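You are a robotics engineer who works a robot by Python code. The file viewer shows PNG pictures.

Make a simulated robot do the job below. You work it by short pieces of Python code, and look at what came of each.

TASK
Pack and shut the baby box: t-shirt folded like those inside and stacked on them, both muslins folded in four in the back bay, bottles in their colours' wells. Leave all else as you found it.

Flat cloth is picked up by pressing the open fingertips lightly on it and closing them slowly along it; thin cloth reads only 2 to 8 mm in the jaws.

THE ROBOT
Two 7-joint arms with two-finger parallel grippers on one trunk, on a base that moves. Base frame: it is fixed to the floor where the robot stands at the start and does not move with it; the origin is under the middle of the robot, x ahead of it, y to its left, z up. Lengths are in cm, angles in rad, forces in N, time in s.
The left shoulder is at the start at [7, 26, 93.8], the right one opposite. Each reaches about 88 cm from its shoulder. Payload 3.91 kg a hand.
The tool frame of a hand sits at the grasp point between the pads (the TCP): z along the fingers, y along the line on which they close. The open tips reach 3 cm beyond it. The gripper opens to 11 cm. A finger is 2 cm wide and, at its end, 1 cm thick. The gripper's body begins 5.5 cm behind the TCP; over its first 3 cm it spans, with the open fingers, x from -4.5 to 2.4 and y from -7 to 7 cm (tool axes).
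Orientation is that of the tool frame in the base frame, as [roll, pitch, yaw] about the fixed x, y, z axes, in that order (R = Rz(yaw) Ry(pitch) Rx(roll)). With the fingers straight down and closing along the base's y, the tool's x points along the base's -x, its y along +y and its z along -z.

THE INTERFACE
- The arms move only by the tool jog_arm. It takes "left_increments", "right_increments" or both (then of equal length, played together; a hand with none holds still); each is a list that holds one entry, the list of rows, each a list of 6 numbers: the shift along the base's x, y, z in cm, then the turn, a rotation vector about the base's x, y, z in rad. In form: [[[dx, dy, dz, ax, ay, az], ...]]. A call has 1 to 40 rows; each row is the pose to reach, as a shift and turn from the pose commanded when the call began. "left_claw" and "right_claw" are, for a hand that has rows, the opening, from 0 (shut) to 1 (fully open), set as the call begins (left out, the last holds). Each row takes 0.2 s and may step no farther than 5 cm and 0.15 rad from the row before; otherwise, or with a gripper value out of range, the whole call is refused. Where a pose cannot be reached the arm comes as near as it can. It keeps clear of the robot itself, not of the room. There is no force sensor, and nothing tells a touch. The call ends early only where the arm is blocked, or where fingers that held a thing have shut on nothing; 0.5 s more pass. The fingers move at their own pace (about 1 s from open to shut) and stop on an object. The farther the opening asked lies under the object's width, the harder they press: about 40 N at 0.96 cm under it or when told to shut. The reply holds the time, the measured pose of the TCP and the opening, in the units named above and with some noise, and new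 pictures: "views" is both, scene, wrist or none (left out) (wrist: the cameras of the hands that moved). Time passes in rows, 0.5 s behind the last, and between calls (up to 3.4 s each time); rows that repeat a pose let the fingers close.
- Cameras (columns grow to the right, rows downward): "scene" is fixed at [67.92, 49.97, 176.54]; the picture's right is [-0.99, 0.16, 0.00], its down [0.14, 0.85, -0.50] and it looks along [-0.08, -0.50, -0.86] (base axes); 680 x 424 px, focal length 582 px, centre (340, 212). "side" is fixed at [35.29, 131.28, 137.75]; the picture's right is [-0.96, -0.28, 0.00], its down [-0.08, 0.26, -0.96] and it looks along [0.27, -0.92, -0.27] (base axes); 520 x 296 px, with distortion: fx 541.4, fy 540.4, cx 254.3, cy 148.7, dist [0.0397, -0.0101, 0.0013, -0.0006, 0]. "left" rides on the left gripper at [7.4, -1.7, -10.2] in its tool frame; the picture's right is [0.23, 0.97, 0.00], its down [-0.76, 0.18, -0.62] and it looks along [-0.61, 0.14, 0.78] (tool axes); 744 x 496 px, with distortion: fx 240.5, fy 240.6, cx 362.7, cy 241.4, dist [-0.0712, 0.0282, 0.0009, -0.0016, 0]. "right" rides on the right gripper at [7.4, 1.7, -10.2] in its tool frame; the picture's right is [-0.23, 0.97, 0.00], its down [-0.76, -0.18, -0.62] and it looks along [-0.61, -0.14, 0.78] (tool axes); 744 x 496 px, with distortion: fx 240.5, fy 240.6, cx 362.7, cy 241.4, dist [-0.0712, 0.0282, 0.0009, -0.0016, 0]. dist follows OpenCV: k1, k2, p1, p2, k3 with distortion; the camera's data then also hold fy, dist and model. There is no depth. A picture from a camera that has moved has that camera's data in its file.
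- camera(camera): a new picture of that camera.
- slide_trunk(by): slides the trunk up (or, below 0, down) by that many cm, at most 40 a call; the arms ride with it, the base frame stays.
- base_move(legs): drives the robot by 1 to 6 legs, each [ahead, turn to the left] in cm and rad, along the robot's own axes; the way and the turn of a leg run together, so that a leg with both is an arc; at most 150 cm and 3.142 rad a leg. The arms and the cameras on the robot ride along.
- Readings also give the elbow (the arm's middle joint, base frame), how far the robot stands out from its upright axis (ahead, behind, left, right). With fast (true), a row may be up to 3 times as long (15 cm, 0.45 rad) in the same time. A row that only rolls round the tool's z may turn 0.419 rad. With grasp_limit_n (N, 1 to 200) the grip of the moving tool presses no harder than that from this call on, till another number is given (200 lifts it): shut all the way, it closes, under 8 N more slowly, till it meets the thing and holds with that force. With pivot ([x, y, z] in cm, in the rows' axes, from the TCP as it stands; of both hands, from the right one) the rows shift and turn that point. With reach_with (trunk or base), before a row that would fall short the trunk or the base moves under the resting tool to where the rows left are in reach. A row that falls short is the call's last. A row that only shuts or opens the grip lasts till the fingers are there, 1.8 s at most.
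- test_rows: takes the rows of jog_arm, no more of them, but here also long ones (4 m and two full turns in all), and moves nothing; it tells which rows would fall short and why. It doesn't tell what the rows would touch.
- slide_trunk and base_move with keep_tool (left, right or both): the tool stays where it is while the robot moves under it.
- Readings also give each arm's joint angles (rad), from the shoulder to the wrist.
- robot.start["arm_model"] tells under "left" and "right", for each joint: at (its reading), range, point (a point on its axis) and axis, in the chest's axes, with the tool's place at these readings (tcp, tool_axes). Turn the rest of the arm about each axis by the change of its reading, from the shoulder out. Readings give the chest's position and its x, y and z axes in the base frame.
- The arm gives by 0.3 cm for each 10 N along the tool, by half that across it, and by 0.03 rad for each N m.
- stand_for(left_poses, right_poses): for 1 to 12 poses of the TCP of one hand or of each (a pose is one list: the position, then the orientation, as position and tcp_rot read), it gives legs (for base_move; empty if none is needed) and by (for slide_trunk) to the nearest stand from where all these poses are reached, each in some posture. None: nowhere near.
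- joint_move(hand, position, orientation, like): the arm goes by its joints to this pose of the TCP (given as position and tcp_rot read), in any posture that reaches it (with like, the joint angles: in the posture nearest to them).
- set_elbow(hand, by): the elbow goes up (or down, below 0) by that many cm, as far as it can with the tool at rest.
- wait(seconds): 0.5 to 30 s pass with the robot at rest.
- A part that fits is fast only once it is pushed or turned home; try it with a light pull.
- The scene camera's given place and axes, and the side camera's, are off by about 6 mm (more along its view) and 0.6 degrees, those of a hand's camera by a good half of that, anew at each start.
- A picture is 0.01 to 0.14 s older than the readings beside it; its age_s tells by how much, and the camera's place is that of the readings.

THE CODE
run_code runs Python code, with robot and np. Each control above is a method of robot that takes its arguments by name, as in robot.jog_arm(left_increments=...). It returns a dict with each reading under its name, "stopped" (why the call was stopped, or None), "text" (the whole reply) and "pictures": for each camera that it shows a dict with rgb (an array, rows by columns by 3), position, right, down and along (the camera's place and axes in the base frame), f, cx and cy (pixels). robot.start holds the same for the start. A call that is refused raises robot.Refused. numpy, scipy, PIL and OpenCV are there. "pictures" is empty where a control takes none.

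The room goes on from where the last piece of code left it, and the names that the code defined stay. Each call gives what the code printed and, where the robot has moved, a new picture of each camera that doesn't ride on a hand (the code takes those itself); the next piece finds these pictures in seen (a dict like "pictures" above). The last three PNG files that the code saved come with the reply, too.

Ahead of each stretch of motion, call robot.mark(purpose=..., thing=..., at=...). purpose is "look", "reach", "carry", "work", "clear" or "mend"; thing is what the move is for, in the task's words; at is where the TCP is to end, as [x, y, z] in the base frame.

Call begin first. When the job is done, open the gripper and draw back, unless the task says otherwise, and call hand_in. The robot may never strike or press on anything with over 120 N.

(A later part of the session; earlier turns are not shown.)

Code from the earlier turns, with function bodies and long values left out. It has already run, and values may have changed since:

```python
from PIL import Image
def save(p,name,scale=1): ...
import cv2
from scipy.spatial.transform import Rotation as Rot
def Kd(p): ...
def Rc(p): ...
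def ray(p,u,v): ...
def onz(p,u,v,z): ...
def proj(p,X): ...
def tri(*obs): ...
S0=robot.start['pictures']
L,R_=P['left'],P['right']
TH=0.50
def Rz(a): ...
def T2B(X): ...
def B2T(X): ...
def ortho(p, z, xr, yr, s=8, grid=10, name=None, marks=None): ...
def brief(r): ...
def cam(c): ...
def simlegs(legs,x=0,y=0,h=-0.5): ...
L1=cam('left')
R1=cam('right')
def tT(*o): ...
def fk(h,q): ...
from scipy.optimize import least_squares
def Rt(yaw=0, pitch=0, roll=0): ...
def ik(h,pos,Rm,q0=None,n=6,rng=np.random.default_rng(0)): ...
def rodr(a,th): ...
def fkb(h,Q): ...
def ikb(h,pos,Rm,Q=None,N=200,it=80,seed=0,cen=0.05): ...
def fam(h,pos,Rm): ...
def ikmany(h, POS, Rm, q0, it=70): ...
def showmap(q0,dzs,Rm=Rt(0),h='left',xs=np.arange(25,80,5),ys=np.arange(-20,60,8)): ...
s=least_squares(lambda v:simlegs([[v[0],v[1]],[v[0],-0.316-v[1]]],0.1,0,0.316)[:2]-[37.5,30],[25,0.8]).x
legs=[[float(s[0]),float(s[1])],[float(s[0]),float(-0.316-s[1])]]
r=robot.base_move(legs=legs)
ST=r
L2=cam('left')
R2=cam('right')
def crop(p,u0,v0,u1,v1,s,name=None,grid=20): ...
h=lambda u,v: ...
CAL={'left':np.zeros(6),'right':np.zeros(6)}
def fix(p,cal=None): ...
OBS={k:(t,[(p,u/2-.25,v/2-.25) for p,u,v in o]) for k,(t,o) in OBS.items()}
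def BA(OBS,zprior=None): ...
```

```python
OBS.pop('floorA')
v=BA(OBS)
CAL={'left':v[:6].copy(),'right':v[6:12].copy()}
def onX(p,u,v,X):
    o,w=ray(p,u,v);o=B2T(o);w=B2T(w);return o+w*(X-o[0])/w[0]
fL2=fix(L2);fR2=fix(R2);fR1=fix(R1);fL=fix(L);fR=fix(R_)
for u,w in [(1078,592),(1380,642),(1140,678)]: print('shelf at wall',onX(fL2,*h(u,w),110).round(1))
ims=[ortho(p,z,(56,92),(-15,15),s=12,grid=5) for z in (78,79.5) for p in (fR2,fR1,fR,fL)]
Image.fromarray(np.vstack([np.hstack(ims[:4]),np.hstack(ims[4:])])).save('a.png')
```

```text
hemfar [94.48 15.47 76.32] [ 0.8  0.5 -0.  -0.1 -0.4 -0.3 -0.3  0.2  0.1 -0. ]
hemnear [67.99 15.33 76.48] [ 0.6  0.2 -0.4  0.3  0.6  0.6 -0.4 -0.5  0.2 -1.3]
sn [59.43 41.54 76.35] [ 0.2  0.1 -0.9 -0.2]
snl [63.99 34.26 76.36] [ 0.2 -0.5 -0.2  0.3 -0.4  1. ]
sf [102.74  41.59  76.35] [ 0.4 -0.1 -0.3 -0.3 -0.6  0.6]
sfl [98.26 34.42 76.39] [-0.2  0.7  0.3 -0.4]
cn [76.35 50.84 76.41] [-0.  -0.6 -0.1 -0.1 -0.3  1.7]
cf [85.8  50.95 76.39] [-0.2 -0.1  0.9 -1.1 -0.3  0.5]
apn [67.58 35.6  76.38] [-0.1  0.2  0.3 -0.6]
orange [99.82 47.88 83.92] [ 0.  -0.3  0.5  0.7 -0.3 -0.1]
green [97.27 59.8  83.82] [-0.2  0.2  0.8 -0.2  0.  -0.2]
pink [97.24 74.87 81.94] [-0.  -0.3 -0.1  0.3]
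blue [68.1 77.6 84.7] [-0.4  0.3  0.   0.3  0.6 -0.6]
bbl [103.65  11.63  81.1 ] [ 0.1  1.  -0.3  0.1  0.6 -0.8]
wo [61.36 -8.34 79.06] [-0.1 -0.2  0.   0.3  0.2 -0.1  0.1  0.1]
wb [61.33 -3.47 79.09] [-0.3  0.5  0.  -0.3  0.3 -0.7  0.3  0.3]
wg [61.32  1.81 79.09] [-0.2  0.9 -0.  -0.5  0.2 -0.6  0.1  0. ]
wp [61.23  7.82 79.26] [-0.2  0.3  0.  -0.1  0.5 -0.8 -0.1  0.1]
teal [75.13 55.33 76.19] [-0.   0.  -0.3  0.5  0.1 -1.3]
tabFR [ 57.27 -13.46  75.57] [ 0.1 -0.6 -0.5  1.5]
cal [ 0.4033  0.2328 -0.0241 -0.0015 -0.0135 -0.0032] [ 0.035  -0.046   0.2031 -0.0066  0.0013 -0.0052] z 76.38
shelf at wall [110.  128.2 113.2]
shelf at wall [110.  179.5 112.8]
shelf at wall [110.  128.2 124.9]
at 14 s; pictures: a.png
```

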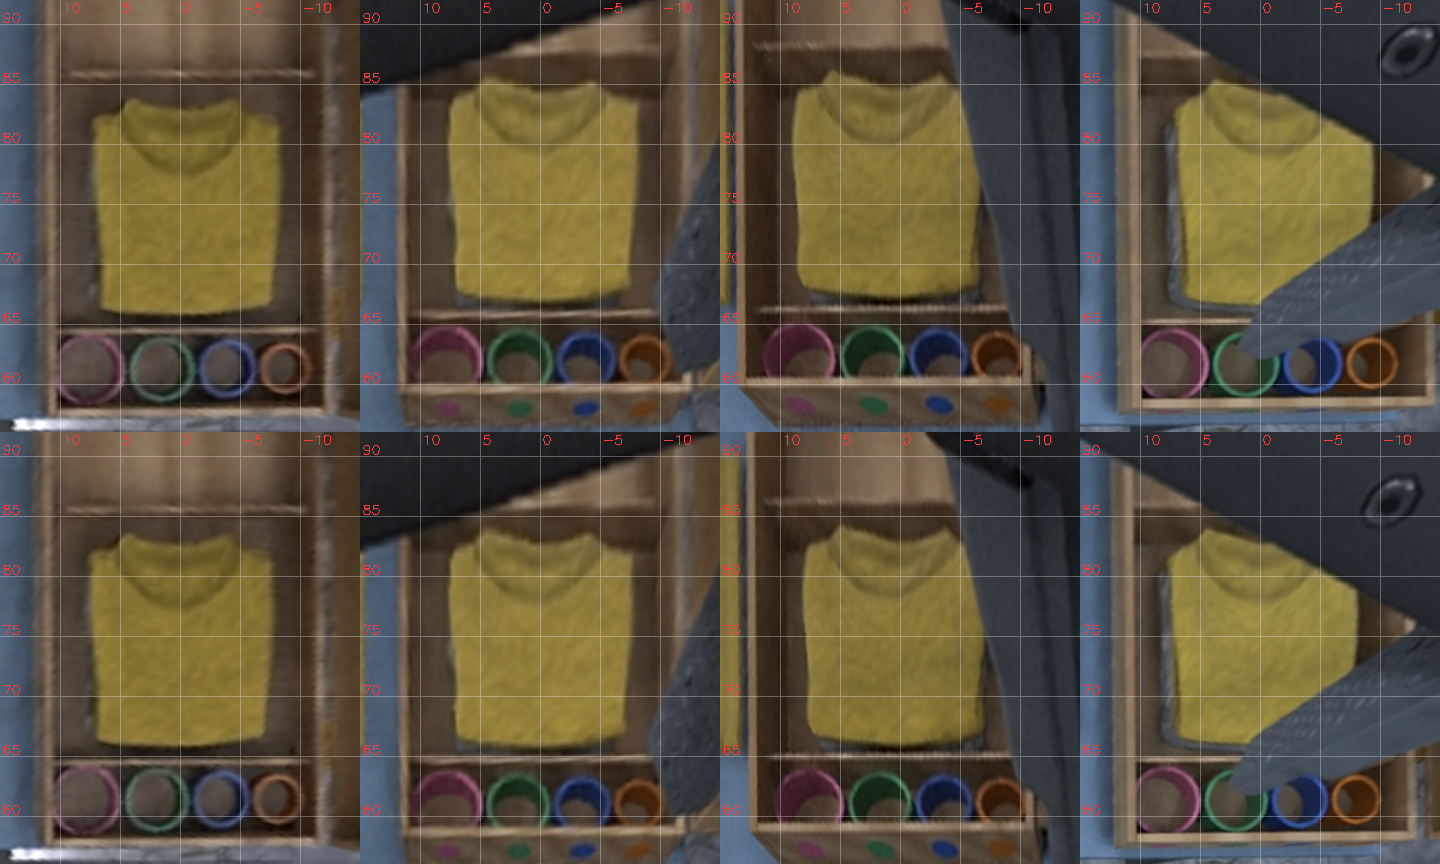

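```python
from scipy.spatial.transform import Slerp
RZT=Rz(TH)
def meas(r,hn):
    return B2T(r[hn+'_position']), RZT.T@Rot.from_euler('xyz',r[hn+'_tcp_rot']).as_matrix()
def chest(r=None):
    r=r or ST
    b=r['robot x, y, heading'];c=B2T(r['chest position']);return c,b[2]-TH
def toChest(p,Rm,c=None,hd=None):
    if c is None: c,hd=chest()
    return Rz(-hd)@(np.array(p,float)-c),Rz(-hd)@Rm
QN=[0.2,0.1,-0.1,1.7,0,-1.7,0]
def myik(hn,p,Rm,q0=None,c=None,hd=None,it=100):
    pc,Rm_=toChest(p,Rm,c,hd)
    Q,e,m,pts=ikb(hn,pc,Rm_,Q=[q0 if q0 is not None else QN],it=it)
    return Q[0],e[0],m[0],pts[0]
def jpath(hn,q0,q1):
    c,hd=chest()
    Q=np.linspace(q0,q1,9);p,Rr,pts,_=fkb(hn,Q)
    for i in range(9): print('  tcp',(Rz(hd)@p[i]+c).round(0),'wrist',(Rz(hd)@pts[i,5]+c).round(0),'elbow',(Rz(hd)@pts[i,3]+c).round(0),'z',Rr[i][:,2].round(1))
pi=np.pi
def Rl(yaw,lx=0,ly=0):
    # yaw about Z, then lean: lx>0 tips point toward +X, ly>0 tips point toward +Y (table frame)
    return Rot.from_rotvec([ly,-lx,0]).as_matrix()@Rt(yaw)
for hn,p,Rm in [('left',(62,40.5,79.4),Rl(-pi/2)),('right',(70.5,17,79.4),Rl(pi/2)),('left',(62,40.5,86),Rl(-pi/2)),('right',(70.5,17,86),Rl(pi/2)),
   ('left',(73,40.5,90),Rl(-pi/2)),('left',(85,40.5,80.5),Rl(-pi/2,-0.4)),('right',(77,17,80.5),Rl(pi/2,-0.4)),('left',(99,40.5,79.4),Rl(-pi/2)),('right',(92,17,79.4),Rl(pi/2)),
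   ('left',(70,44,98),Rl(-pi/2,0.6)),('right',(74,17,98),Rl(pi/2,0.6))]:
    q,e,m,pts=myik(hn,p,Rm);print(hn,p,q.round(2),round(e,2),round(m,2),pts[3].round(0))
for hn,p,Rm in [('left',(70,44,98),Rl(-pi/2,0.6)),('right',(74,17,98),Rl(pi/2,0.6))]:
    q,e,m,pts=myik(hn,p,Rm);jpath(hn,ST[hn+'_joint angles'],q);print()
```

```text
left (62, 40.5, 79.4) [-0.2   0.17 -0.7   1.99  0.02 -1.73 -0.88] 0.0 0.27 [  2.  31. -37.]
right (70.5, 17, 79.4) [-0.1   0.07 -0.48  1.87  0.08 -1.75 -1.16] 0.0 0.25 [  6. -27. -38.]
left (62, 40.5, 86) [-0.11  0.22 -0.83  2.18  0.18 -1.96 -0.9 ] 0.0 0.05 [  5.  32. -37.]
right (70.5, 17, 86) [-0.02  0.14 -0.6   2.06  0.26 -1.97 -1.19] 0.0 0.03 [  9. -29. -38.]
left (73, 40.5, 90) [ 0.02  0.11 -0.63  2.06  0.22 -2.01 -1.14] 3.4 0.0 [ 10.  28. -38.]
left (85, 40.5, 80.5) [ 0.46 -0.21 -0.16  1.05 -0.04 -1.93 -1.28] 0.0 0.08 [ 26.  18. -32.]
right (77, 17, 80.5) [ 0.16 -0.07 -0.34  1.5   0.28 -2.01 -1.48] 1.91 0.0 [ 16. -22. -37.]
left (99, 40.5, 79.4) [ 0.82 -0.13 -0.32  0.45 -0.47 -1.24 -0.82] 0.0 0.27 [ 36.  20. -23.]
right (92, 17, 79.4) [ 0.51 -0.05 -0.15  1.04 -0.83 -1.54 -0.58] 0.0 0.35 [ 28. -24. -31.]
left (70, 44, 98) [-0.03  0.27 -0.63  2.51 -0.56 -1.9  -0.38] 0.0 0.01 [  8.  34. -37.]
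right (74, 17, 98) [ 0.11  0.32 -0.73  2.42 -0.37 -1.88 -0.43] 0.0 0.09 [ 13. -36. -36.]
  tcp [ 82.  74. 140.] wrist [ 82.  74. 159.] elbow [ 57.  76. 163.] z [ 0.  0. -1.]
  tcp [ 81.  85. 131.] wrist [ 79.  84. 150.] elbow [ 54.  84. 157.] z [ 0.1  0.1 -1. ]
  tcp [ 79.  91. 119.] wrist [ 75.  89. 138.] elbow [ 50.  91. 148.] z [ 0.2  0.1 -1. ]
  tcp [ 77.  90. 108.] wrist [ 72.  88. 126.] elbow [ 47.  94. 138.] z [ 0.3  0.1 -0.9]
  tcp [76. 84. 98.] wrist [ 68.  83. 116.] elbow [ 45.  94. 127.] z [ 0.4  0.1 -0.9]
  tcp [76. 75. 92.] wrist [ 66.  74. 109.] elbow [ 44.  90. 117.] z [ 0.5  0.1 -0.9]
  tcp [75. 64. 91.] wrist [ 64.  63. 106.] elbow [ 43.  84. 108.] z [ 0.6  0.1 -0.8]
  tcp [73. 53. 93.] wrist [ 62.  52. 108.] elbow [ 44.  75. 101.] z [ 0.6  0.  -0.8]
  tcp [70. 44. 98.] wrist [ 59.  44. 114.] elbow [45. 64. 97.] z [ 0.6 -0.  -0.8]

  tcp [ 75.  25. 156.] wrist [ 75.  25. 175.] elbow [ 60.   4. 168.] z [ 0.  0. -1.]
  tcp [ 72.  35. 150.] wrist [ 83.  28. 163.] elbow [ 70.   4. 161.] z [-0.6  0.4 -0.7]
  tcp [ 71.  42. 149.] wrist [ 86.  30. 151.] elbow [ 77.   3. 152.] z [-0.8  0.6 -0.1]
  tcp [ 76.  46. 148.] wrist [ 85.  31. 141.] elbow [ 81.   2. 140.] z [-0.5  0.8  0.4]
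  tcp [ 82.  47. 142.] wrist [ 83.  31. 133.] elbow [ 81.   0. 129.] z [-0.   0.9  0.5]
  tcp [ 87.  45. 132.] wrist [ 79.  29. 126.] elbow [ 78.  -1. 117.] z [0.4 0.9 0.3]
  tcp [ 88.  39. 119.] wrist [ 75.  25. 121.] elbow [ 71.  -2. 108.] z [ 0.7  0.7 -0.1]
  tcp [ 83.  29. 107.] wrist [ 69.  21. 117.] elbow [ 61.  -4. 101.] z [ 0.7  0.4 -0.5]
  tcp [74. 17. 98.] wrist [ 63.  17. 114.] elbow [50. -6. 98.] z [ 0.6 -0.  -0.8]
at 14 s; pictures: none, as the robot has not moved
```

```python
CMD={}
LOG=[]
def upd(r):
    global ST
    ST=dict(ST);ST.update({k:v for k,v in r.items() if k!='pictures'});return r
def sync(hn): CMD[hn]=meas(ST,hn)
def jmove(hn,p,Rm,like=None):
    kw={} if like is None else dict(like=[float(x) for x in like])
    r=upd(robot.joint_move(hand=hn,position=T2B(p).tolist(),orientation=Rot.from_matrix(RZT@Rm).as_euler('xyz').tolist(),**kw))
    CMD[hn]=(np.array(p,float),Rm);return r
def mark(purpose,thing,at): robot.mark(purpose=purpose,thing=thing,at=[float(x) for x in T2B(at)])
def cam(c):
    p=robot.camera(camera=c)['pictures'][c]
    if c in('left','right'): p['hand']=c;p['tool']=meas(ST,c);p=fix(p)
    return p
mark('reach','t-shirt hem corner',(72,17,102))
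r=upd(robot.slide_trunk(by=4));
c,hd=chest();print(c,hd)
for hn,p,Rm in [('right',(73,17,101),Rl(pi/2,0.55)),('left',(68,43,101),Rl(-pi/2,0.55))]:
    q,e,m,pts=myik(hn,p,Rm);print(q.round(2),e,m)
    if hn=='left': mark('reach','t-shirt sleeve',p)
    r=jmove(hn,p,Rm,q);brief(r);print(r[hn+'_joint angles'])
L3=cam('left');R3=cam('right')
save(L3,'a.png',2);save(R3,'b.png',2)
```

```text
[ 36.65434438  30.23871754 137.79      ] 0.010000000000000009
[ 0.08  0.32 -0.72  2.42 -0.32 -1.88 -0.48] 1.6643998153319577e-14 0.09558399619024183
Traceback (most recent call last):
  File "code16", line 22, in <module>
    r=jmove(hn,p,Rm,q);brief(r);print(r[hn+'_joint angles'])
  File "code16", line 9, in jmove
    r=upd(robot.joint_move(hand=hn,position=T2B(p).tolist(),orientation=Rot.from_matrix(RZT@Rm).as_euler('xyz').tolist(),**kw))
          ~~~~~~~~~~~~~~~~^^^^^^^^^^^^^^^^^^^^^^^^^^^^^^^^^^^^^^^^^^^^^^^^^^^^^^^^^^^^^^^^^^^^^^^^^^^^^^^^^^^^^^^^^^^^^^^^^^^^
Refused: it found no way there; nothing moved
at 15 s; pictures: scene, side
```

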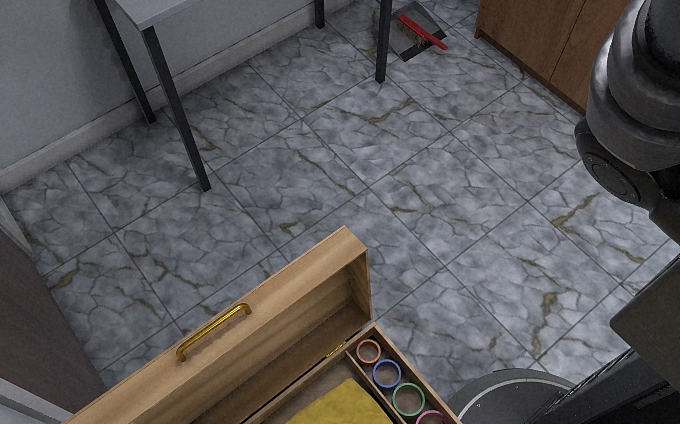

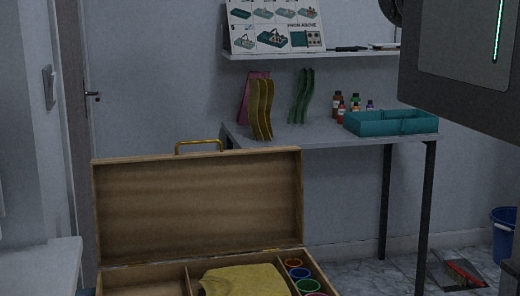

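```python
def rowsfor(hn,poses):
    p0,R0=CMD[hn];rows=[]
    for p,Rm in poses:
        rows.append([float(x) for x in np.r_[RZT@(np.array(p,float)-p0),RZT@Rot.from_matrix(Rm@R0.T).as_rotvec()]])
    return rows
def interp(a,b,n,ease=False):
    s=np.arange(1,n+1)/n
    if ease: s=s*s*(3-2*s)
    rv=Rot.from_matrix(b[1]@a[1].T).as_rotvec()
    return [(np.array(a[0],float)+(np.array(b[0],float)-a[0])*t,Rot.from_rotvec(rv*t).as_matrix()@a[1]) for t in s]
def test(**P_):
    r=robot.test_rows(**{hn+'_increments':[rowsfor(hn,ps)] for hn,ps in P_.items()})
    print(r['text']);return r
sync('left');sync('right')
test(right=interp(CMD['right'],((73,17,101),Rl(pi/2,0.55)),20))
test(left=interp(CMD['left'],((68,43,101),Rl(-pi/2,0.55)),20))
def dev(hn,q0,q1):
    p=fkb(hn,np.linspace(q0,q1,21))[0];d=p[-1]-p[0];t=np.clip((p-p[0])@d/(d@d),0,1)
    return np.linalg.norm(p-p[0]-t[:,None]*d,axis=1).max().round(1),(min(p[0,2],p[-1,2])-p[:,2].min()).round(1)
for hn,p,Rm in [('right',(73,17,101),Rl(pi/2,0.55)),('left',(68,43,101),Rl(-pi/2,0.55))]:
    q=myik(hn,p,Rm)[0];q0=np.array(ST[hn+'_joint angles']);print(dev(hn,q0,q),dev(hn,q0,(q+q0)/2),dev(hn,(q+q0)/2,q))
```

```text
right hand would fall short: row 1, 2, 3, 4, 5, 6, 7, 8, 9, 10, 11, 12, 13, 14, 15, 16, 17, 18, 19, 20 (row 1: joint 3, 5 at its end (1 is at the shoulder); short by 1.6 cm and 0.035 rad; another posture of the arm reaches the last pose; with reach_with the robot looks for a place from which the rows are in reach)
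left hand would fall short: row 9, 10, 11, 12, 13, 14, 15, 16, 17, 18, 19, 20 (row 9: joint 2, 4 at its end (1 is at the shoulder); short by 0.4 cm and 0.017 rad; the last pose is in reach with the trunk moved by 5.0 cm; with reach_with the robot looks for a place from which the rows are in reach)
(np.float64(26.2), np.float64(0.0)) (np.float64(9.1), np.float64(0.0)) (np.float64(11.3), np.float64(0.0))
(np.float64(33.8), np.float64(8.0)) (np.float64(11.3), np.float64(0.0)) (np.float64(8.0), np.float64(7.9))
at 15 s; pictures: scene, side
```

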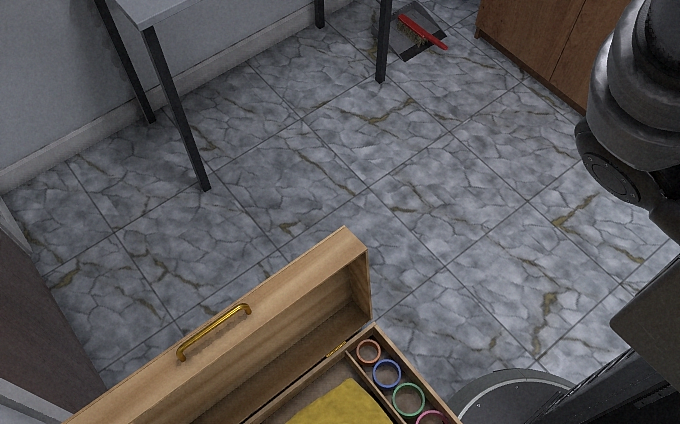

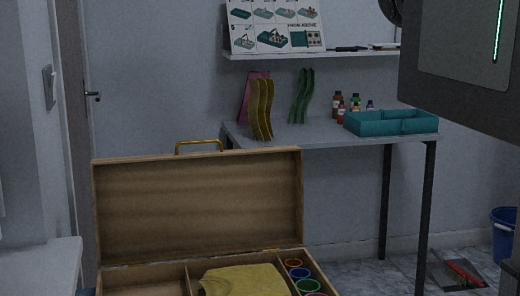

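```python
def q2pose(hn,q):
    c,hd=chest();p,Rr,_,_=fk(hn,q);return Rz(hd)@p+c,Rz(hd)@Rr
hn,p,Rm='right',(73,17,100),Rl(pi/2,0.5)
q=myik(hn,p,Rm)[0];q0=np.array(ST[hn+'_joint angles']);qm=q0+(q-q0)*0.55
print(q2pose(hn,qm)[0].round(1),dev(hn,q0,qm),dev(hn,qm,q))
mark('reach','t-shirt hem corner',p)
r=jmove(hn,*q2pose(hn,qm),qm);brief(r);print(r[hn+'_joint angles'],qm.round(2))
r=jmove(hn,p,Rm,q);brief(r);print(r[hn+'_joint angles'],q.round(2))
hn,p,Rm='left',(69,44,96),Rl(-pi/2,0.35)
q,e,m,_=myik(hn,p,Rm);q0=np.array(ST[hn+'_joint angles']);print(q.round(2),e,m)
for f in (.4,.5,.6):
    qm=q0+(q-q0)*f;print(f,q2pose(hn,qm)[0].round(1),dev(hn,q0,qm),dev(hn,qm,q))
R3=cam('right');save(R3,'b.png',2)
```

```text
[ 86.   45.9 142.9] (np.float64(11.3), np.float64(0.0)) (np.float64(10.0), np.float64(0.0))
Traceback (most recent call last):
  File "code18", line 7, in <module>
    r=jmove(hn,*q2pose(hn,qm),qm);brief(r);print(r[hn+'_joint angles'],qm.round(2))
  File "code16", line 9, in jmove
    r=upd(robot.joint_move(hand=hn,position=T2B(p).tolist(),orientation=Rot.from_matrix(RZT@Rm).as_euler('xyz').tolist(),**kw))
          ~~~~~~~~~~~~~~~~^^^^^^^^^^^^^^^^^^^^^^^^^^^^^^^^^^^^^^^^^^^^^^^^^^^^^^^^^^^^^^^^^^^^^^^^^^^^^^^^^^^^^^^^^^^^^^^^^^^^
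Refused: it found no way there; nothing moved
at 15 s; pictures: scene, side
```

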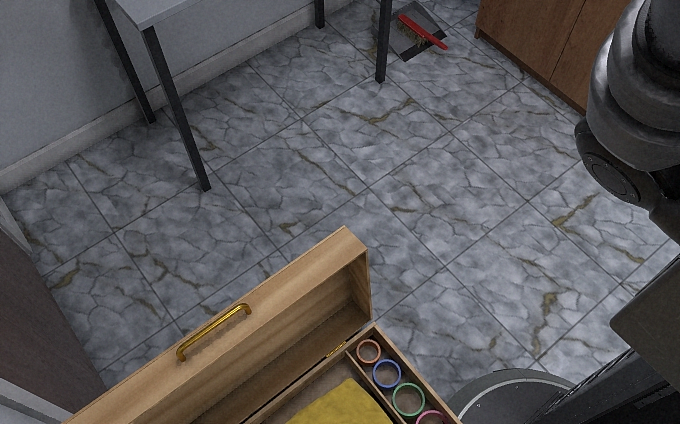

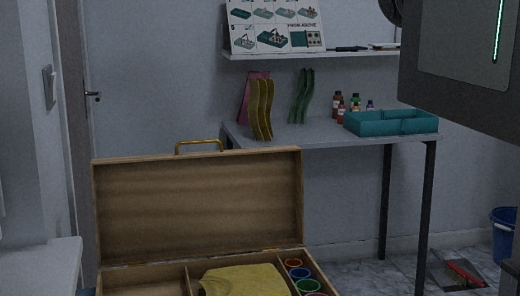

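```python
hn,p,Rm='left',(69,44,96),Rl(-pi/2,0.35)
q,e,m,_=myik(hn,p,Rm);q0=np.array(ST[hn+'_joint angles']);print(q.round(2),e,m)
for f in (.4,.5,.6):
    qm=q0+(q-q0)*f;print(f,q2pose(hn,qm)[0].round(1),dev(hn,q0,qm),dev(hn,qm,q))
qm=q0+(q-q0)*0.5
mark('reach','t-shirt sleeve',p)
try:
    r=jmove(hn,p,Rm,q);brief(r);print(r[hn+'_joint angles'],q.round(2))
except robot.Refused as e:
    print('direct',e)
    r=jmove(hn,*q2pose(hn,qm),qm);brief(r);print(r[hn+'_joint angles'],qm.round(2))
    L3a=cam('left');save(L3a,'b.png',2)
    r=jmove(hn,p,Rm,q);brief(r);print(r[hn+'_joint angles'],q.round(2))
L3=cam('left');save(L3,'a.png',2)
```

```text
[-0.02  0.32 -0.75  2.35 -0.11 -1.86 -0.68] 4.1166549678378675e-14 0.14632415946640664
0.4 [ 80.4  90.6 110.5] (np.float64(6.7), np.float64(0.0)) (np.float64(11.0), np.float64(3.9))
0.5 [ 79.8  86.4 102.9] (np.float64(10.3), np.float64(0.0)) (np.float64(7.5), np.float64(3.9))
0.6 [79.  79.8 97.1] (np.float64(14.4), np.float64(0.0)) (np.float64(4.8), np.float64(3.9))
left T[69. 44. 96.] rot[2.79 0.   2.07] gap 11.01
right T[ 74.9  25.2 160.2] rot[ 3.14  0.   -2.64] gap 11.01
base T[36.7 30. ] hd 0.010 chest z 137.7 t 20.4 | stopped: None
[-0.028, 0.319, -0.74, 2.349, -0.101, -1.859, -0.689] [-0.02  0.32 -0.75  2.35 -0.11 -1.86 -0.68]
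at 20 s; pictures: scene, side, a.png
```

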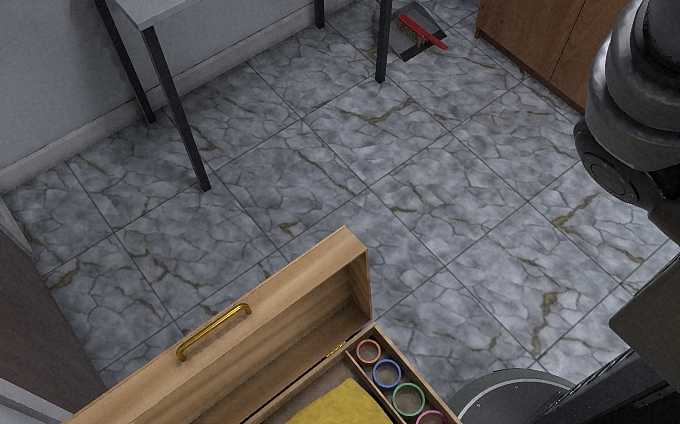

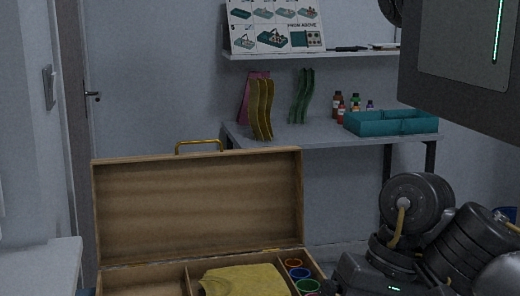

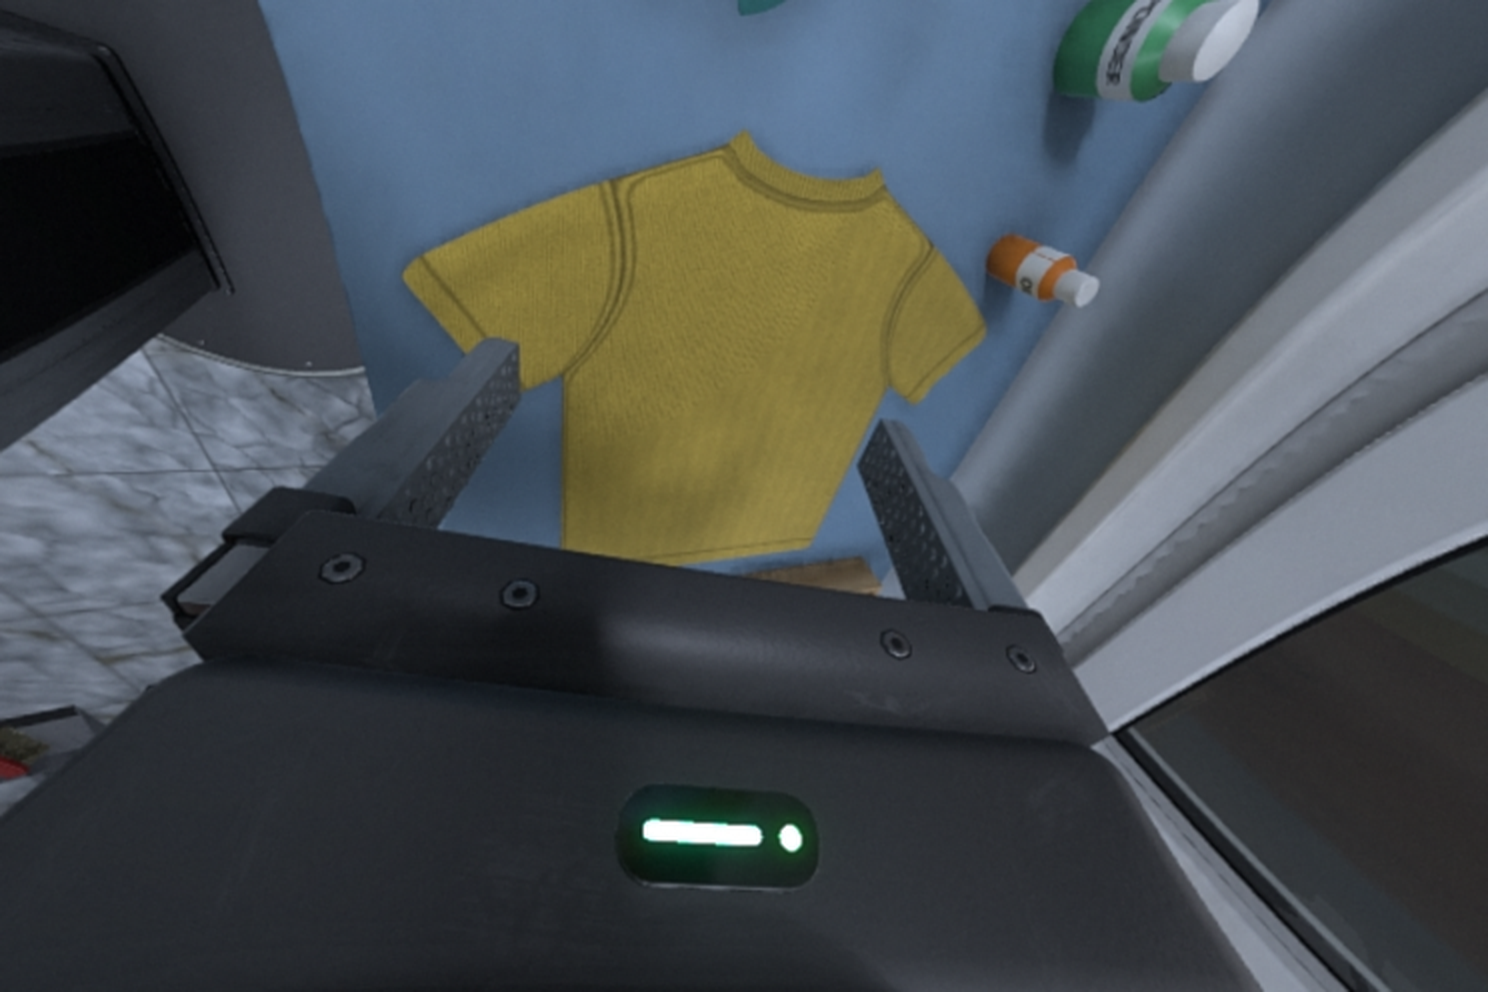

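```python
hn='right';mark('reach','t-shirt hem corner',(73,17,96))
done=False
for p,Rm in [((73,17,96),Rl(pi/2,0.35)),((73,15,96),Rl(pi/2,0.4)),((76,12,98),Rl(pi/2,0.45)),((76,17,98),Rl(pi/4,0.45)),((76,17,98),Rl(0,0.5))]:
    q,e,m,_=myik(hn,p,Rm)
    try:
        r=jmove(hn,p,Rm,q);brief(r);print(r[hn+'_joint angles'],q.round(2));done=True;break
    except robot.Refused as e: print(p,e)
if done: R3=cam('right');save(R3,'a.png',2)
```

```text
left T[69. 44. 96.] rot[2.79 0.   2.07] gap 11.01
right T[73. 17. 96.] rot[-2.79  0.   -1.07] gap 11.01
base T[36.7 30. ] hd 0.010 chest z 137.7 t 28.8 | stopped: None
[0.044, 0.279, -0.717, 2.264, 0.005, -1.855, -0.812] [ 0.05  0.29 -0.72  2.27  0.   -1.86 -0.8 ]
at 29 s; pictures: scene, side, a.png
```

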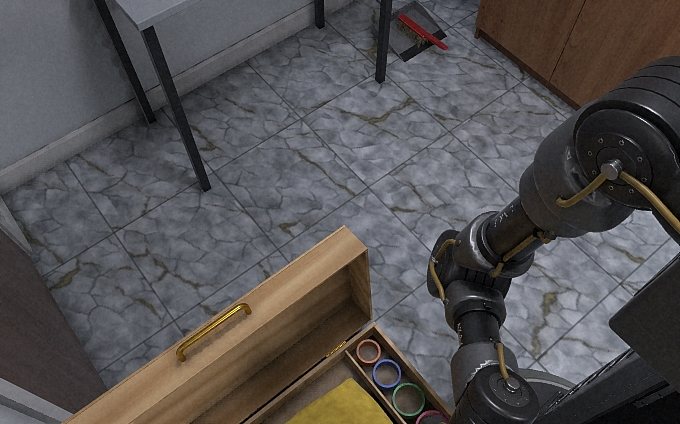

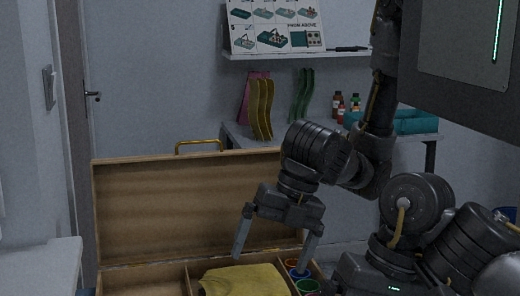

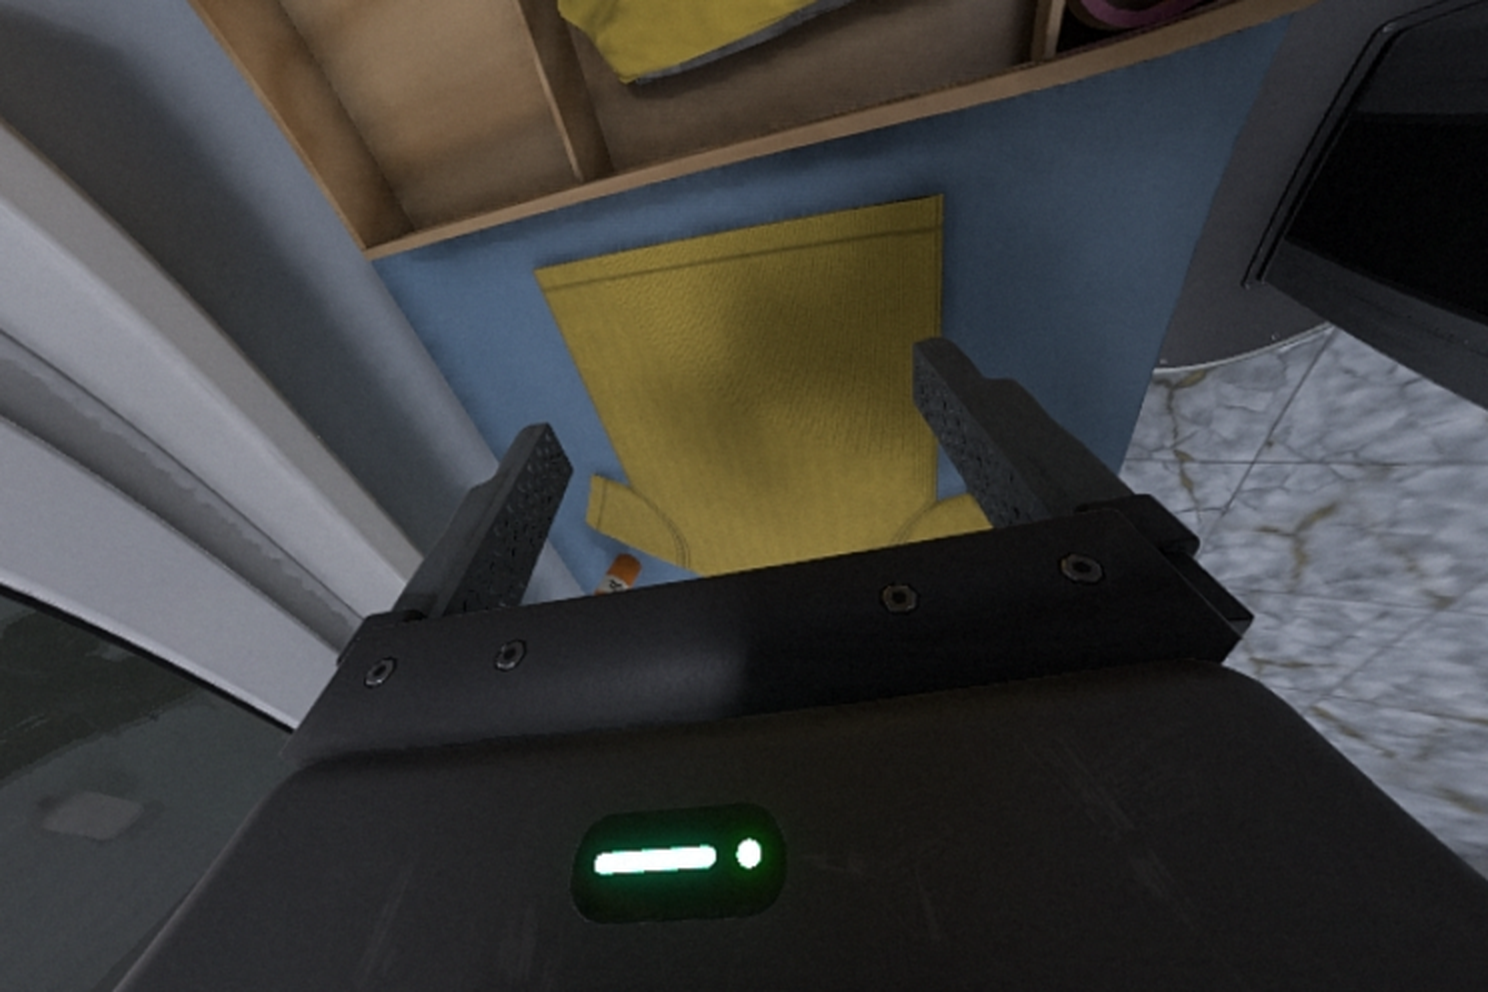

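```python
def add(k,p,u,v,t=0):
    if k not in OBS: OBS[k]=(t,[])
    OBS[k][1].append((p,u/2-.25,v/2-.25))
add('sn',L3,401,274);add('cn',L3,745,128);add('cf',L3,878,167);add('sf',L3,988,331);add('sfl',L3,916,405);add('hemfar',L3,811,546);add('apn',L3,562,374)
add('orange',L3,1086,290);add('green',L3,1226,35);add('teal',L3,739,16)
add('hemnear',R3,944,193);add('hemfar',R3,533,270);add('sfl',R3,591,475);add('sf',R3,585,524);add('apn',R3,938,502);add('bbl',R3,372,262)
v=BA(OBS)
CAL={'left':v[:6].copy(),'right':v[6:12].copy()}
L3=fix(L3);R3=fix(R3)
Image.fromarray(np.hstack([ortho(p,v[12],(54,108),(8,58),s=14,grid=5) for p in (L3,R3)])).save('a.png')
```

```text
hemfar [94.81 15.33 75.93] [ 0.6  0.9 -0.1  0.2 -0.4  0.  -0.4  0.5  0.3 -0.4 -0.6  0.1  0.1  0.2]
hemnear [68.16 15.2  75.99] [-0.1 -0.1 -0.5  0.2  0.4  0.2 -0.6 -0.8 -0.  -2.3 -0.5  0.9]
sn [59.66 41.29 76.11] [-0.3  0.4 -1.3 -0.  -0.3 -0.8]
snl [64.23 34.2  75.92] [ 0.1 -0.5 -0.1  0.3 -0.4  0.9]
sf [103.22  41.62  75.85] [ 0.8  0.3 -0.1  0.2 -0.1  1.2 -0.4  0.7  0.6  0.3]
sfl [98.77 34.24 76.03] [-0.4  1.6 -0.1  0.4 -1.  -0.9  0.1  0. ]
cn [76.62 50.84 75.89] [ 0.5 -0.7  0.1 -0.  -0.3  1.6  0.   0.3]
cf [85.97 50.88 75.87] [-0.  -0.6  0.8 -1.3 -0.5 -0.1  1.2  0.3]
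apn [67.82 35.6  75.9 ] [ 0.2  0.   0.6 -0.7  0.2  0.3  0.1 -0.2]
orange [100.17  47.9   83.39] [ 0.3 -0.2  0.7  0.9  0.   0.1 -0.3  0.2]
green [97.63 59.86 83.2 ] [ 0.   0.   0.9 -0.   0.5 -0.1 -0.   0.2]
pink [97.52 74.86 81.52] [-0.  -0.2 -0.   0.1]
blue [68.35 77.59 84.32] [-0.5  0.2  0.3  0.6  0.4 -1.1]
bbl [103.91  11.78  80.48] [ 0.5 -0.1  0.2 -0.1  2.7 -0.6 -0.5 -0.6]
wo [61.6 -8.5 78.5] [ 0.1 -0.   0.2  0.3 -0.1 -0.4 -0.1  0. ]
wb [61.58 -3.63 78.49] [-0.2  0.6  0.1 -0.4  0.1 -1.1  0.2  0.2]
wg [61.59  1.68 78.48] [-0.2  1.   0.  -0.6  0.  -1.   0.2  0.1]
wp [61.49  7.73 78.65] [-0.3  0.5  0.  -0.2  0.5 -1.2  0.1  0.2]
teal [75.32 55.13 75.73] [-0.4 -0.3 -1.1 -0.4 -0.3 -1.3  1.4 -0.3]
tabFR [ 57.45 -13.47  75.21] [ 0.1 -0.5 -0.5  1.4]
cal [ 0.5602  0.0516  0.4365  0.0008 -0.0101 -0.0028] [-0.2379 -0.1048  0.7315 -0.0069 -0.0015 -0.0059] z 75.93
at 29 s; pictures: a.png
```

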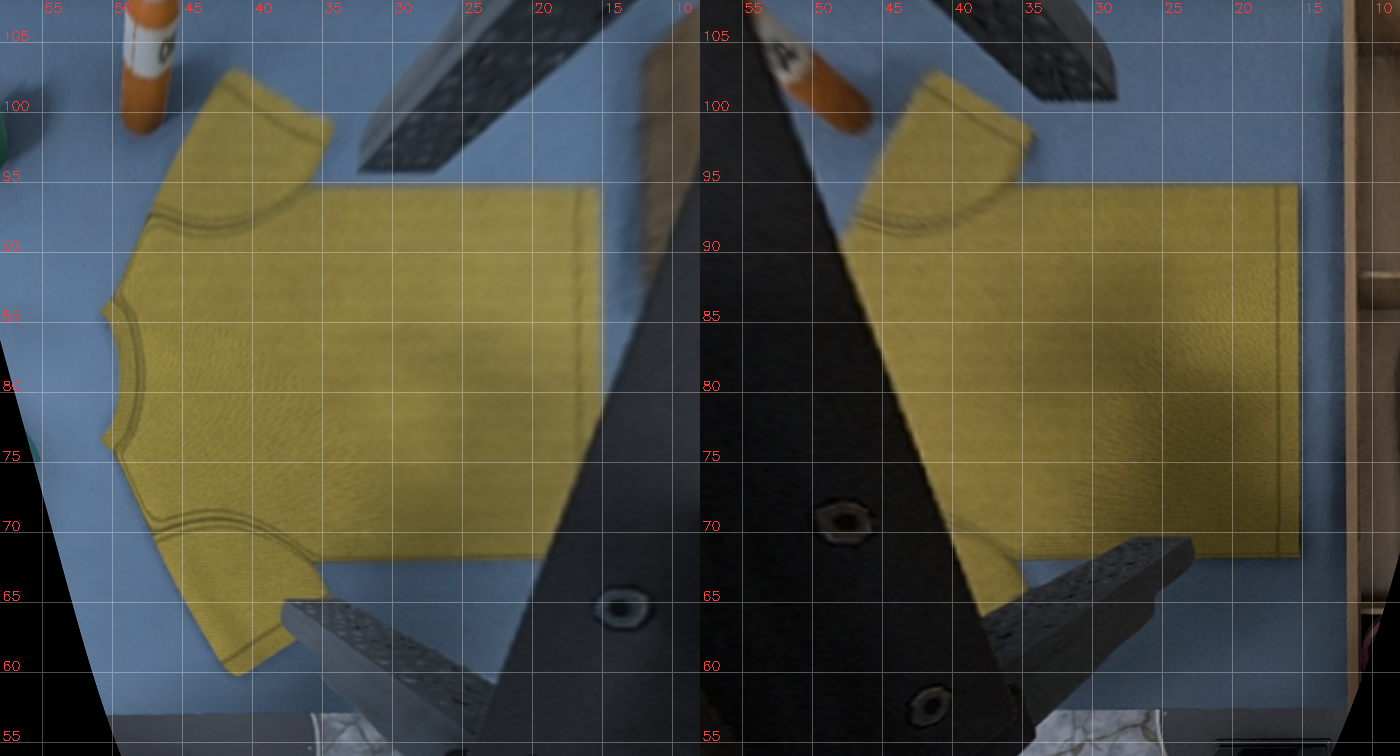

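```python
def tool2B(tool,x): return T2B(tool[0]+tool[1]@np.array(x,float))
for p in (L3,R3):
    for x in [(1,-5.5,3),(-1,-5.5,3),(1,5.5,3),(-1,5.5,3)]:
        print(p['hand'],x,(proj(p,tool2B(p['tool'],x))[0]*2+.5).round(1),(proj(p['raw'],tool2B(p['tool'],x))[0]*2+.5).round(1))
a=[crop(L3,230,155,290,215,10,grid=5),crop(L3,410,195,470,255,10,grid=5)];b=[crop(R3,245,195,305,255,10,grid=5),crop(R3,440,155,500,215,10,grid=5)]
Image.fromarray(np.vstack([np.hstack(a),np.hstack(b)])).save('a.png')
```

```text
left (1, -5.5, 3) [518.5 339.2] [549.9 345.5]
left (-1, -5.5, 3) [519.9 401. ] [549.1 405. ]
left (1, 5.5, 3) [884.  416.5] [902.  420.8]
left (-1, 5.5, 3) [858.8 466.7] [876.5 469.4]
right (1, -5.5, 3) [546.6 425.8] [548.7 421.2]
right (-1, -5.5, 3) [573.7 476.6] [574.4 469.8]
right (1, 5.5, 3) [916. 346.] [899.9 347.1]
right (-1, 5.5, 3) [916.  408.2] [900.9 406.3]
at 29 s; pictures: a.png
```

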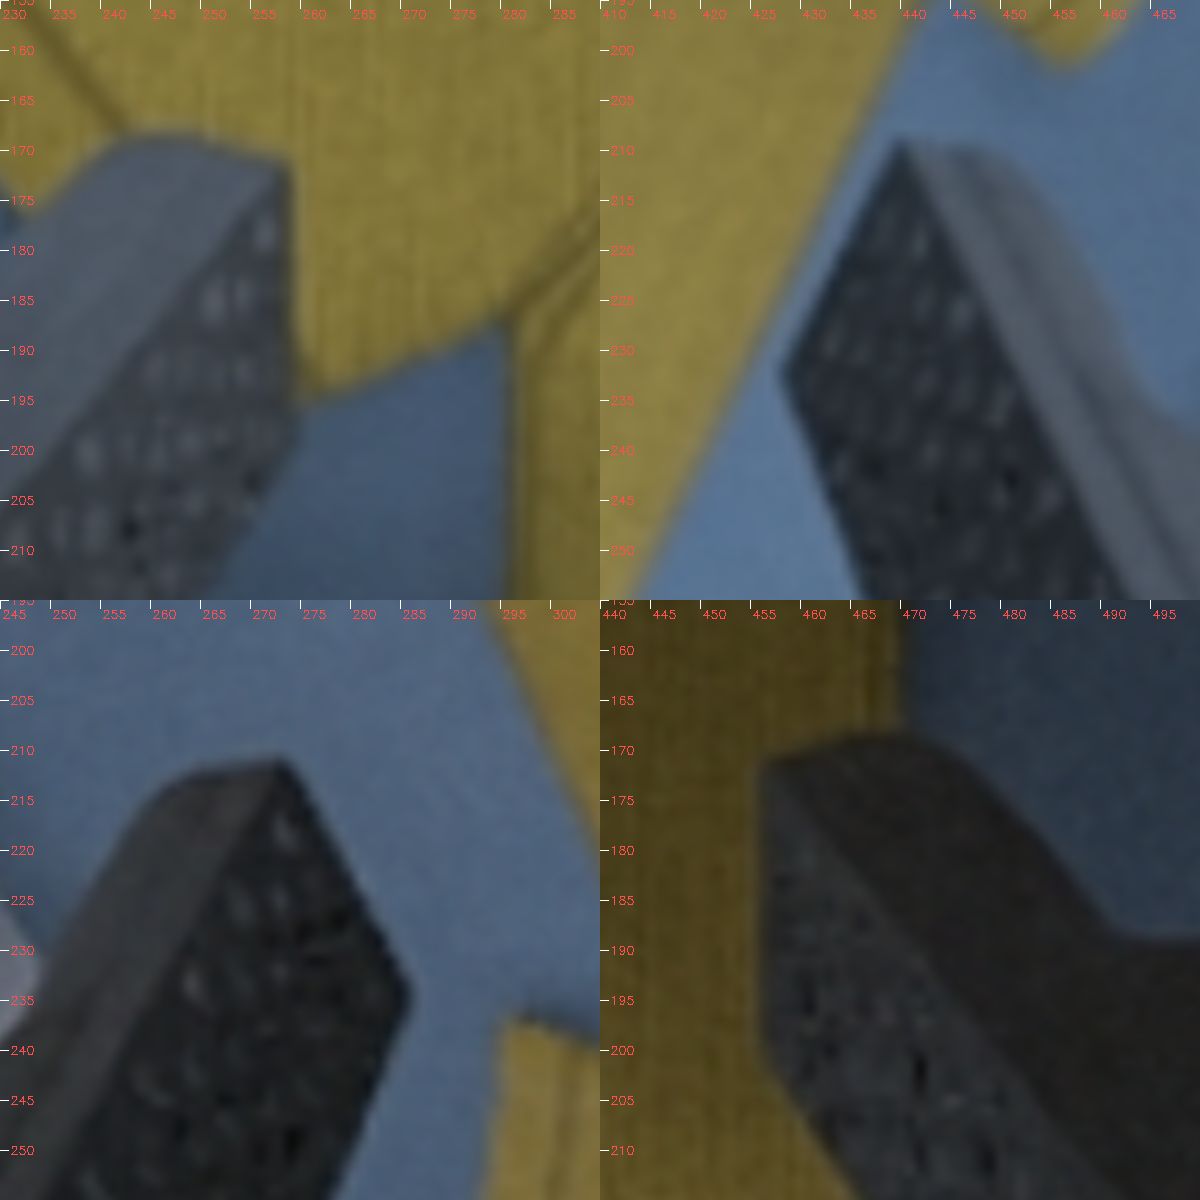

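```python
from scipy.interpolate import PchipInterpolator, CubicSpline
def curve(start,wps):
    # smooth curve through poses; returns f(s), s in 0..1, and its length in cm and rad
    P_=[start]+[(np.array(p,float),Rm) for p,Rm in wps]
    pos=np.array([p for p,_ in P_],float)
    rots=Rot.from_matrix([Rm for _,Rm in P_])
    da=np.array([(rots[i+1]*rots[i].inv()).magnitude() for i in range(len(P_)-1)])
    d=np.maximum(np.maximum(np.linalg.norm(np.diff(pos,axis=0),axis=1),da*15),1e-3)
    t=np.r_[0,np.cumsum(d)]/d.sum()
    sp=PchipInterpolator(t,pos);sl=Slerp(t,rots)
    return (lambda s:(sp(s),sl(min(max(s,0),1)).as_matrix())),t
def ease(n,a=0.25,b=0.3):
    u=(np.arange(n)+.5)/n
    v=np.minimum(1,np.minimum((u+.04)/(a+.04) if a else 1,(1-u+.03)/(b+.03) if b else 1))*np.ones(n)
    return np.cumsum(v)/v.sum()
def steps(start,poses):
    P_=[start]+poses
    return max(np.linalg.norm(np.array(P_[i+1][0])-P_[i][0]) for i in range(len(poses))),max(Rot.from_matrix(P_[i+1][1]@P_[i][1].T).magnitude() for i in range(len(poses)))
def plan(v=18,w=0.65,a=0.25,b=0.3,nmin=2,**W):
    F={hn:curve(CMD[hn],wp)[0] for hn,wp in W.items()}
    for n in range(nmin,200):
        out={hn:[f(s) for s in ease(n,a,b)] for hn,f in F.items()}
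        if all((lambda x:x[0]<=min(v*.2,4.9) and x[1]<=min(w*.2,.145))(steps(CMD[hn],ps)) for hn,ps in out.items()): return out
def jog(PS,lc=None,rc=None,hold=0,quiet=False,**kw):
    PS={hn:list(ps)+[ps[-1]]*hold for hn,ps in PS.items()}
    n=len(next(iter(PS.values())));i=0
    while i<n:
        m=min(40,n-i) if n-i<=40 or n-i>80 else (n-i)//2
        args={hn+'_increments':[rowsfor(hn,ps[i:i+m])] for hn,ps in PS.items()}
        if lc is not None and 'left' in PS: args['left_claw']=float(np.clip(lc/11,0,1))
        if rc is not None and 'right' in PS: args['right_claw']=float(np.clip(rc/11,0,1))
        r=upd(robot.jog_arm(**args,**kw))
        for hn,ps in PS.items(): CMD[hn]=(np.array(ps[i+m-1][0],float),ps[i+m-1][1])
        i+=m
        if r.get('stopped'): print('STOPPED',r['text']);break
    for hn in PS:
        p,Rm=meas(r,hn);e=p-CMD[hn][0];er=Rot.from_matrix(Rm@CMD[hn][1].T).as_rotvec()
        if not quiet: print(hn,'at',p.round(2),'err',e.round(2),er.round(3),'gap',r[hn+'_finger_gap'],'q',np.round(r[hn+'_joint angles'],2))
    if not quiet: print('chest z',r['chest position'][2],'t',r['time_s'])
    return r
def still(hn,n): return [CMD[hn]]*n
ZC=75.95
RLn=Rl(-pi/2);RRn=Rl(pi/2)
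PS=plan(v=14,b=0.5,left=[((63.5,41.2,84),RLn),((63.0,41,ZC+2.85),RLn)],right=[((70.8,16.9,84),RRn),((70.4,16.8,ZC+2.85),RRn)])
print(len(PS['left']));test(**PS)
# the fold that follows
FL=interp(PS['left'][-1],((66,41,84),RLn),2)+interp(((66,41,84),RLn),((74,41,86),Rl(-pi/2,-0.1)),3)+interp(((74,41,86),Rl(-pi/2,-0.1)),((83,41,80),Rl(-pi/2,-0.45)),4)
FR=interp(PS['right'][-1],((72,16.8,80.5),RRn),4)+interp(((72,16.8,80.5),RRn),((76,16.8,80),Rl(pi/2,-0.45)),5)
test(left=PS['left']+FL,right=PS['right']+FR)
```

```text
11
every row is in reach
left hand would fall short: row 19, 20 (row 19: the arm would meet the robot's body; short by 1.7 cm and 0.052 rad; another posture of the arm reaches the last pose; with reach_with the robot looks for a place from which the rows are in reach)
at 29 s; pictures: scene, side
```

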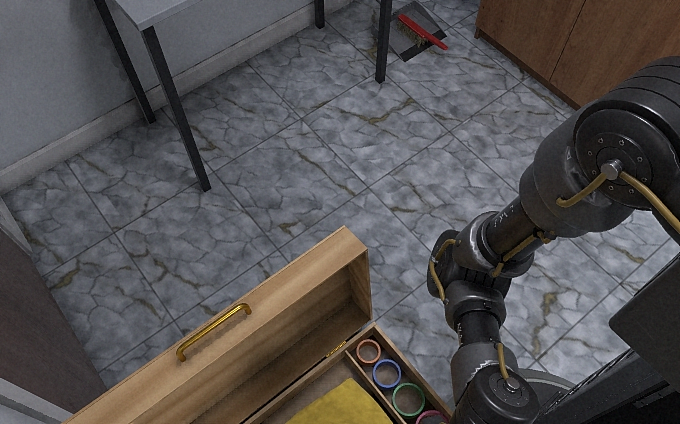

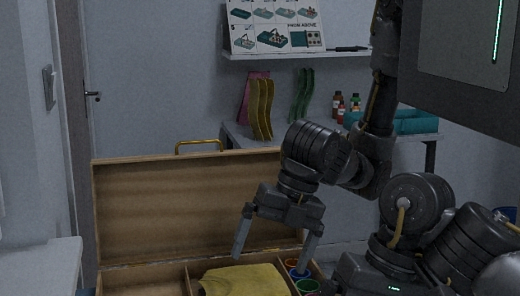

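```python
mark('reach','t-shirt near sleeve and hem corner',(63,41,78.8))
r=jog(PS,lc=3.4,rc=3.2)
def both(s=1,names=('a.png','b.png')):
    global LL,RR
    LL=cam('left');RR=cam('right')
    if s:
        crop(LL,150,40,600,340,3,names[0],grid=50);crop(RR,150,40,600,340,3,names[1],grid=50)
both()
```

```text
left at [62.98 40.99 79.22] err [-0.02 -0.01  0.42] [-0.002  0.    -0.003] gap 3.36 q [-0.19  0.15 -0.65  1.85  0.01 -1.6  -0.92]
right at [70.4  16.82 79.18] err [0.   0.02 0.38] [-0.    -0.004 -0.001] gap 3.23 q [-0.1   0.06 -0.47  1.74  0.12 -1.61 -1.21]
chest z 137.79 t 31.3
at 31 s; pictures: scene, side, a.png, b.png
```

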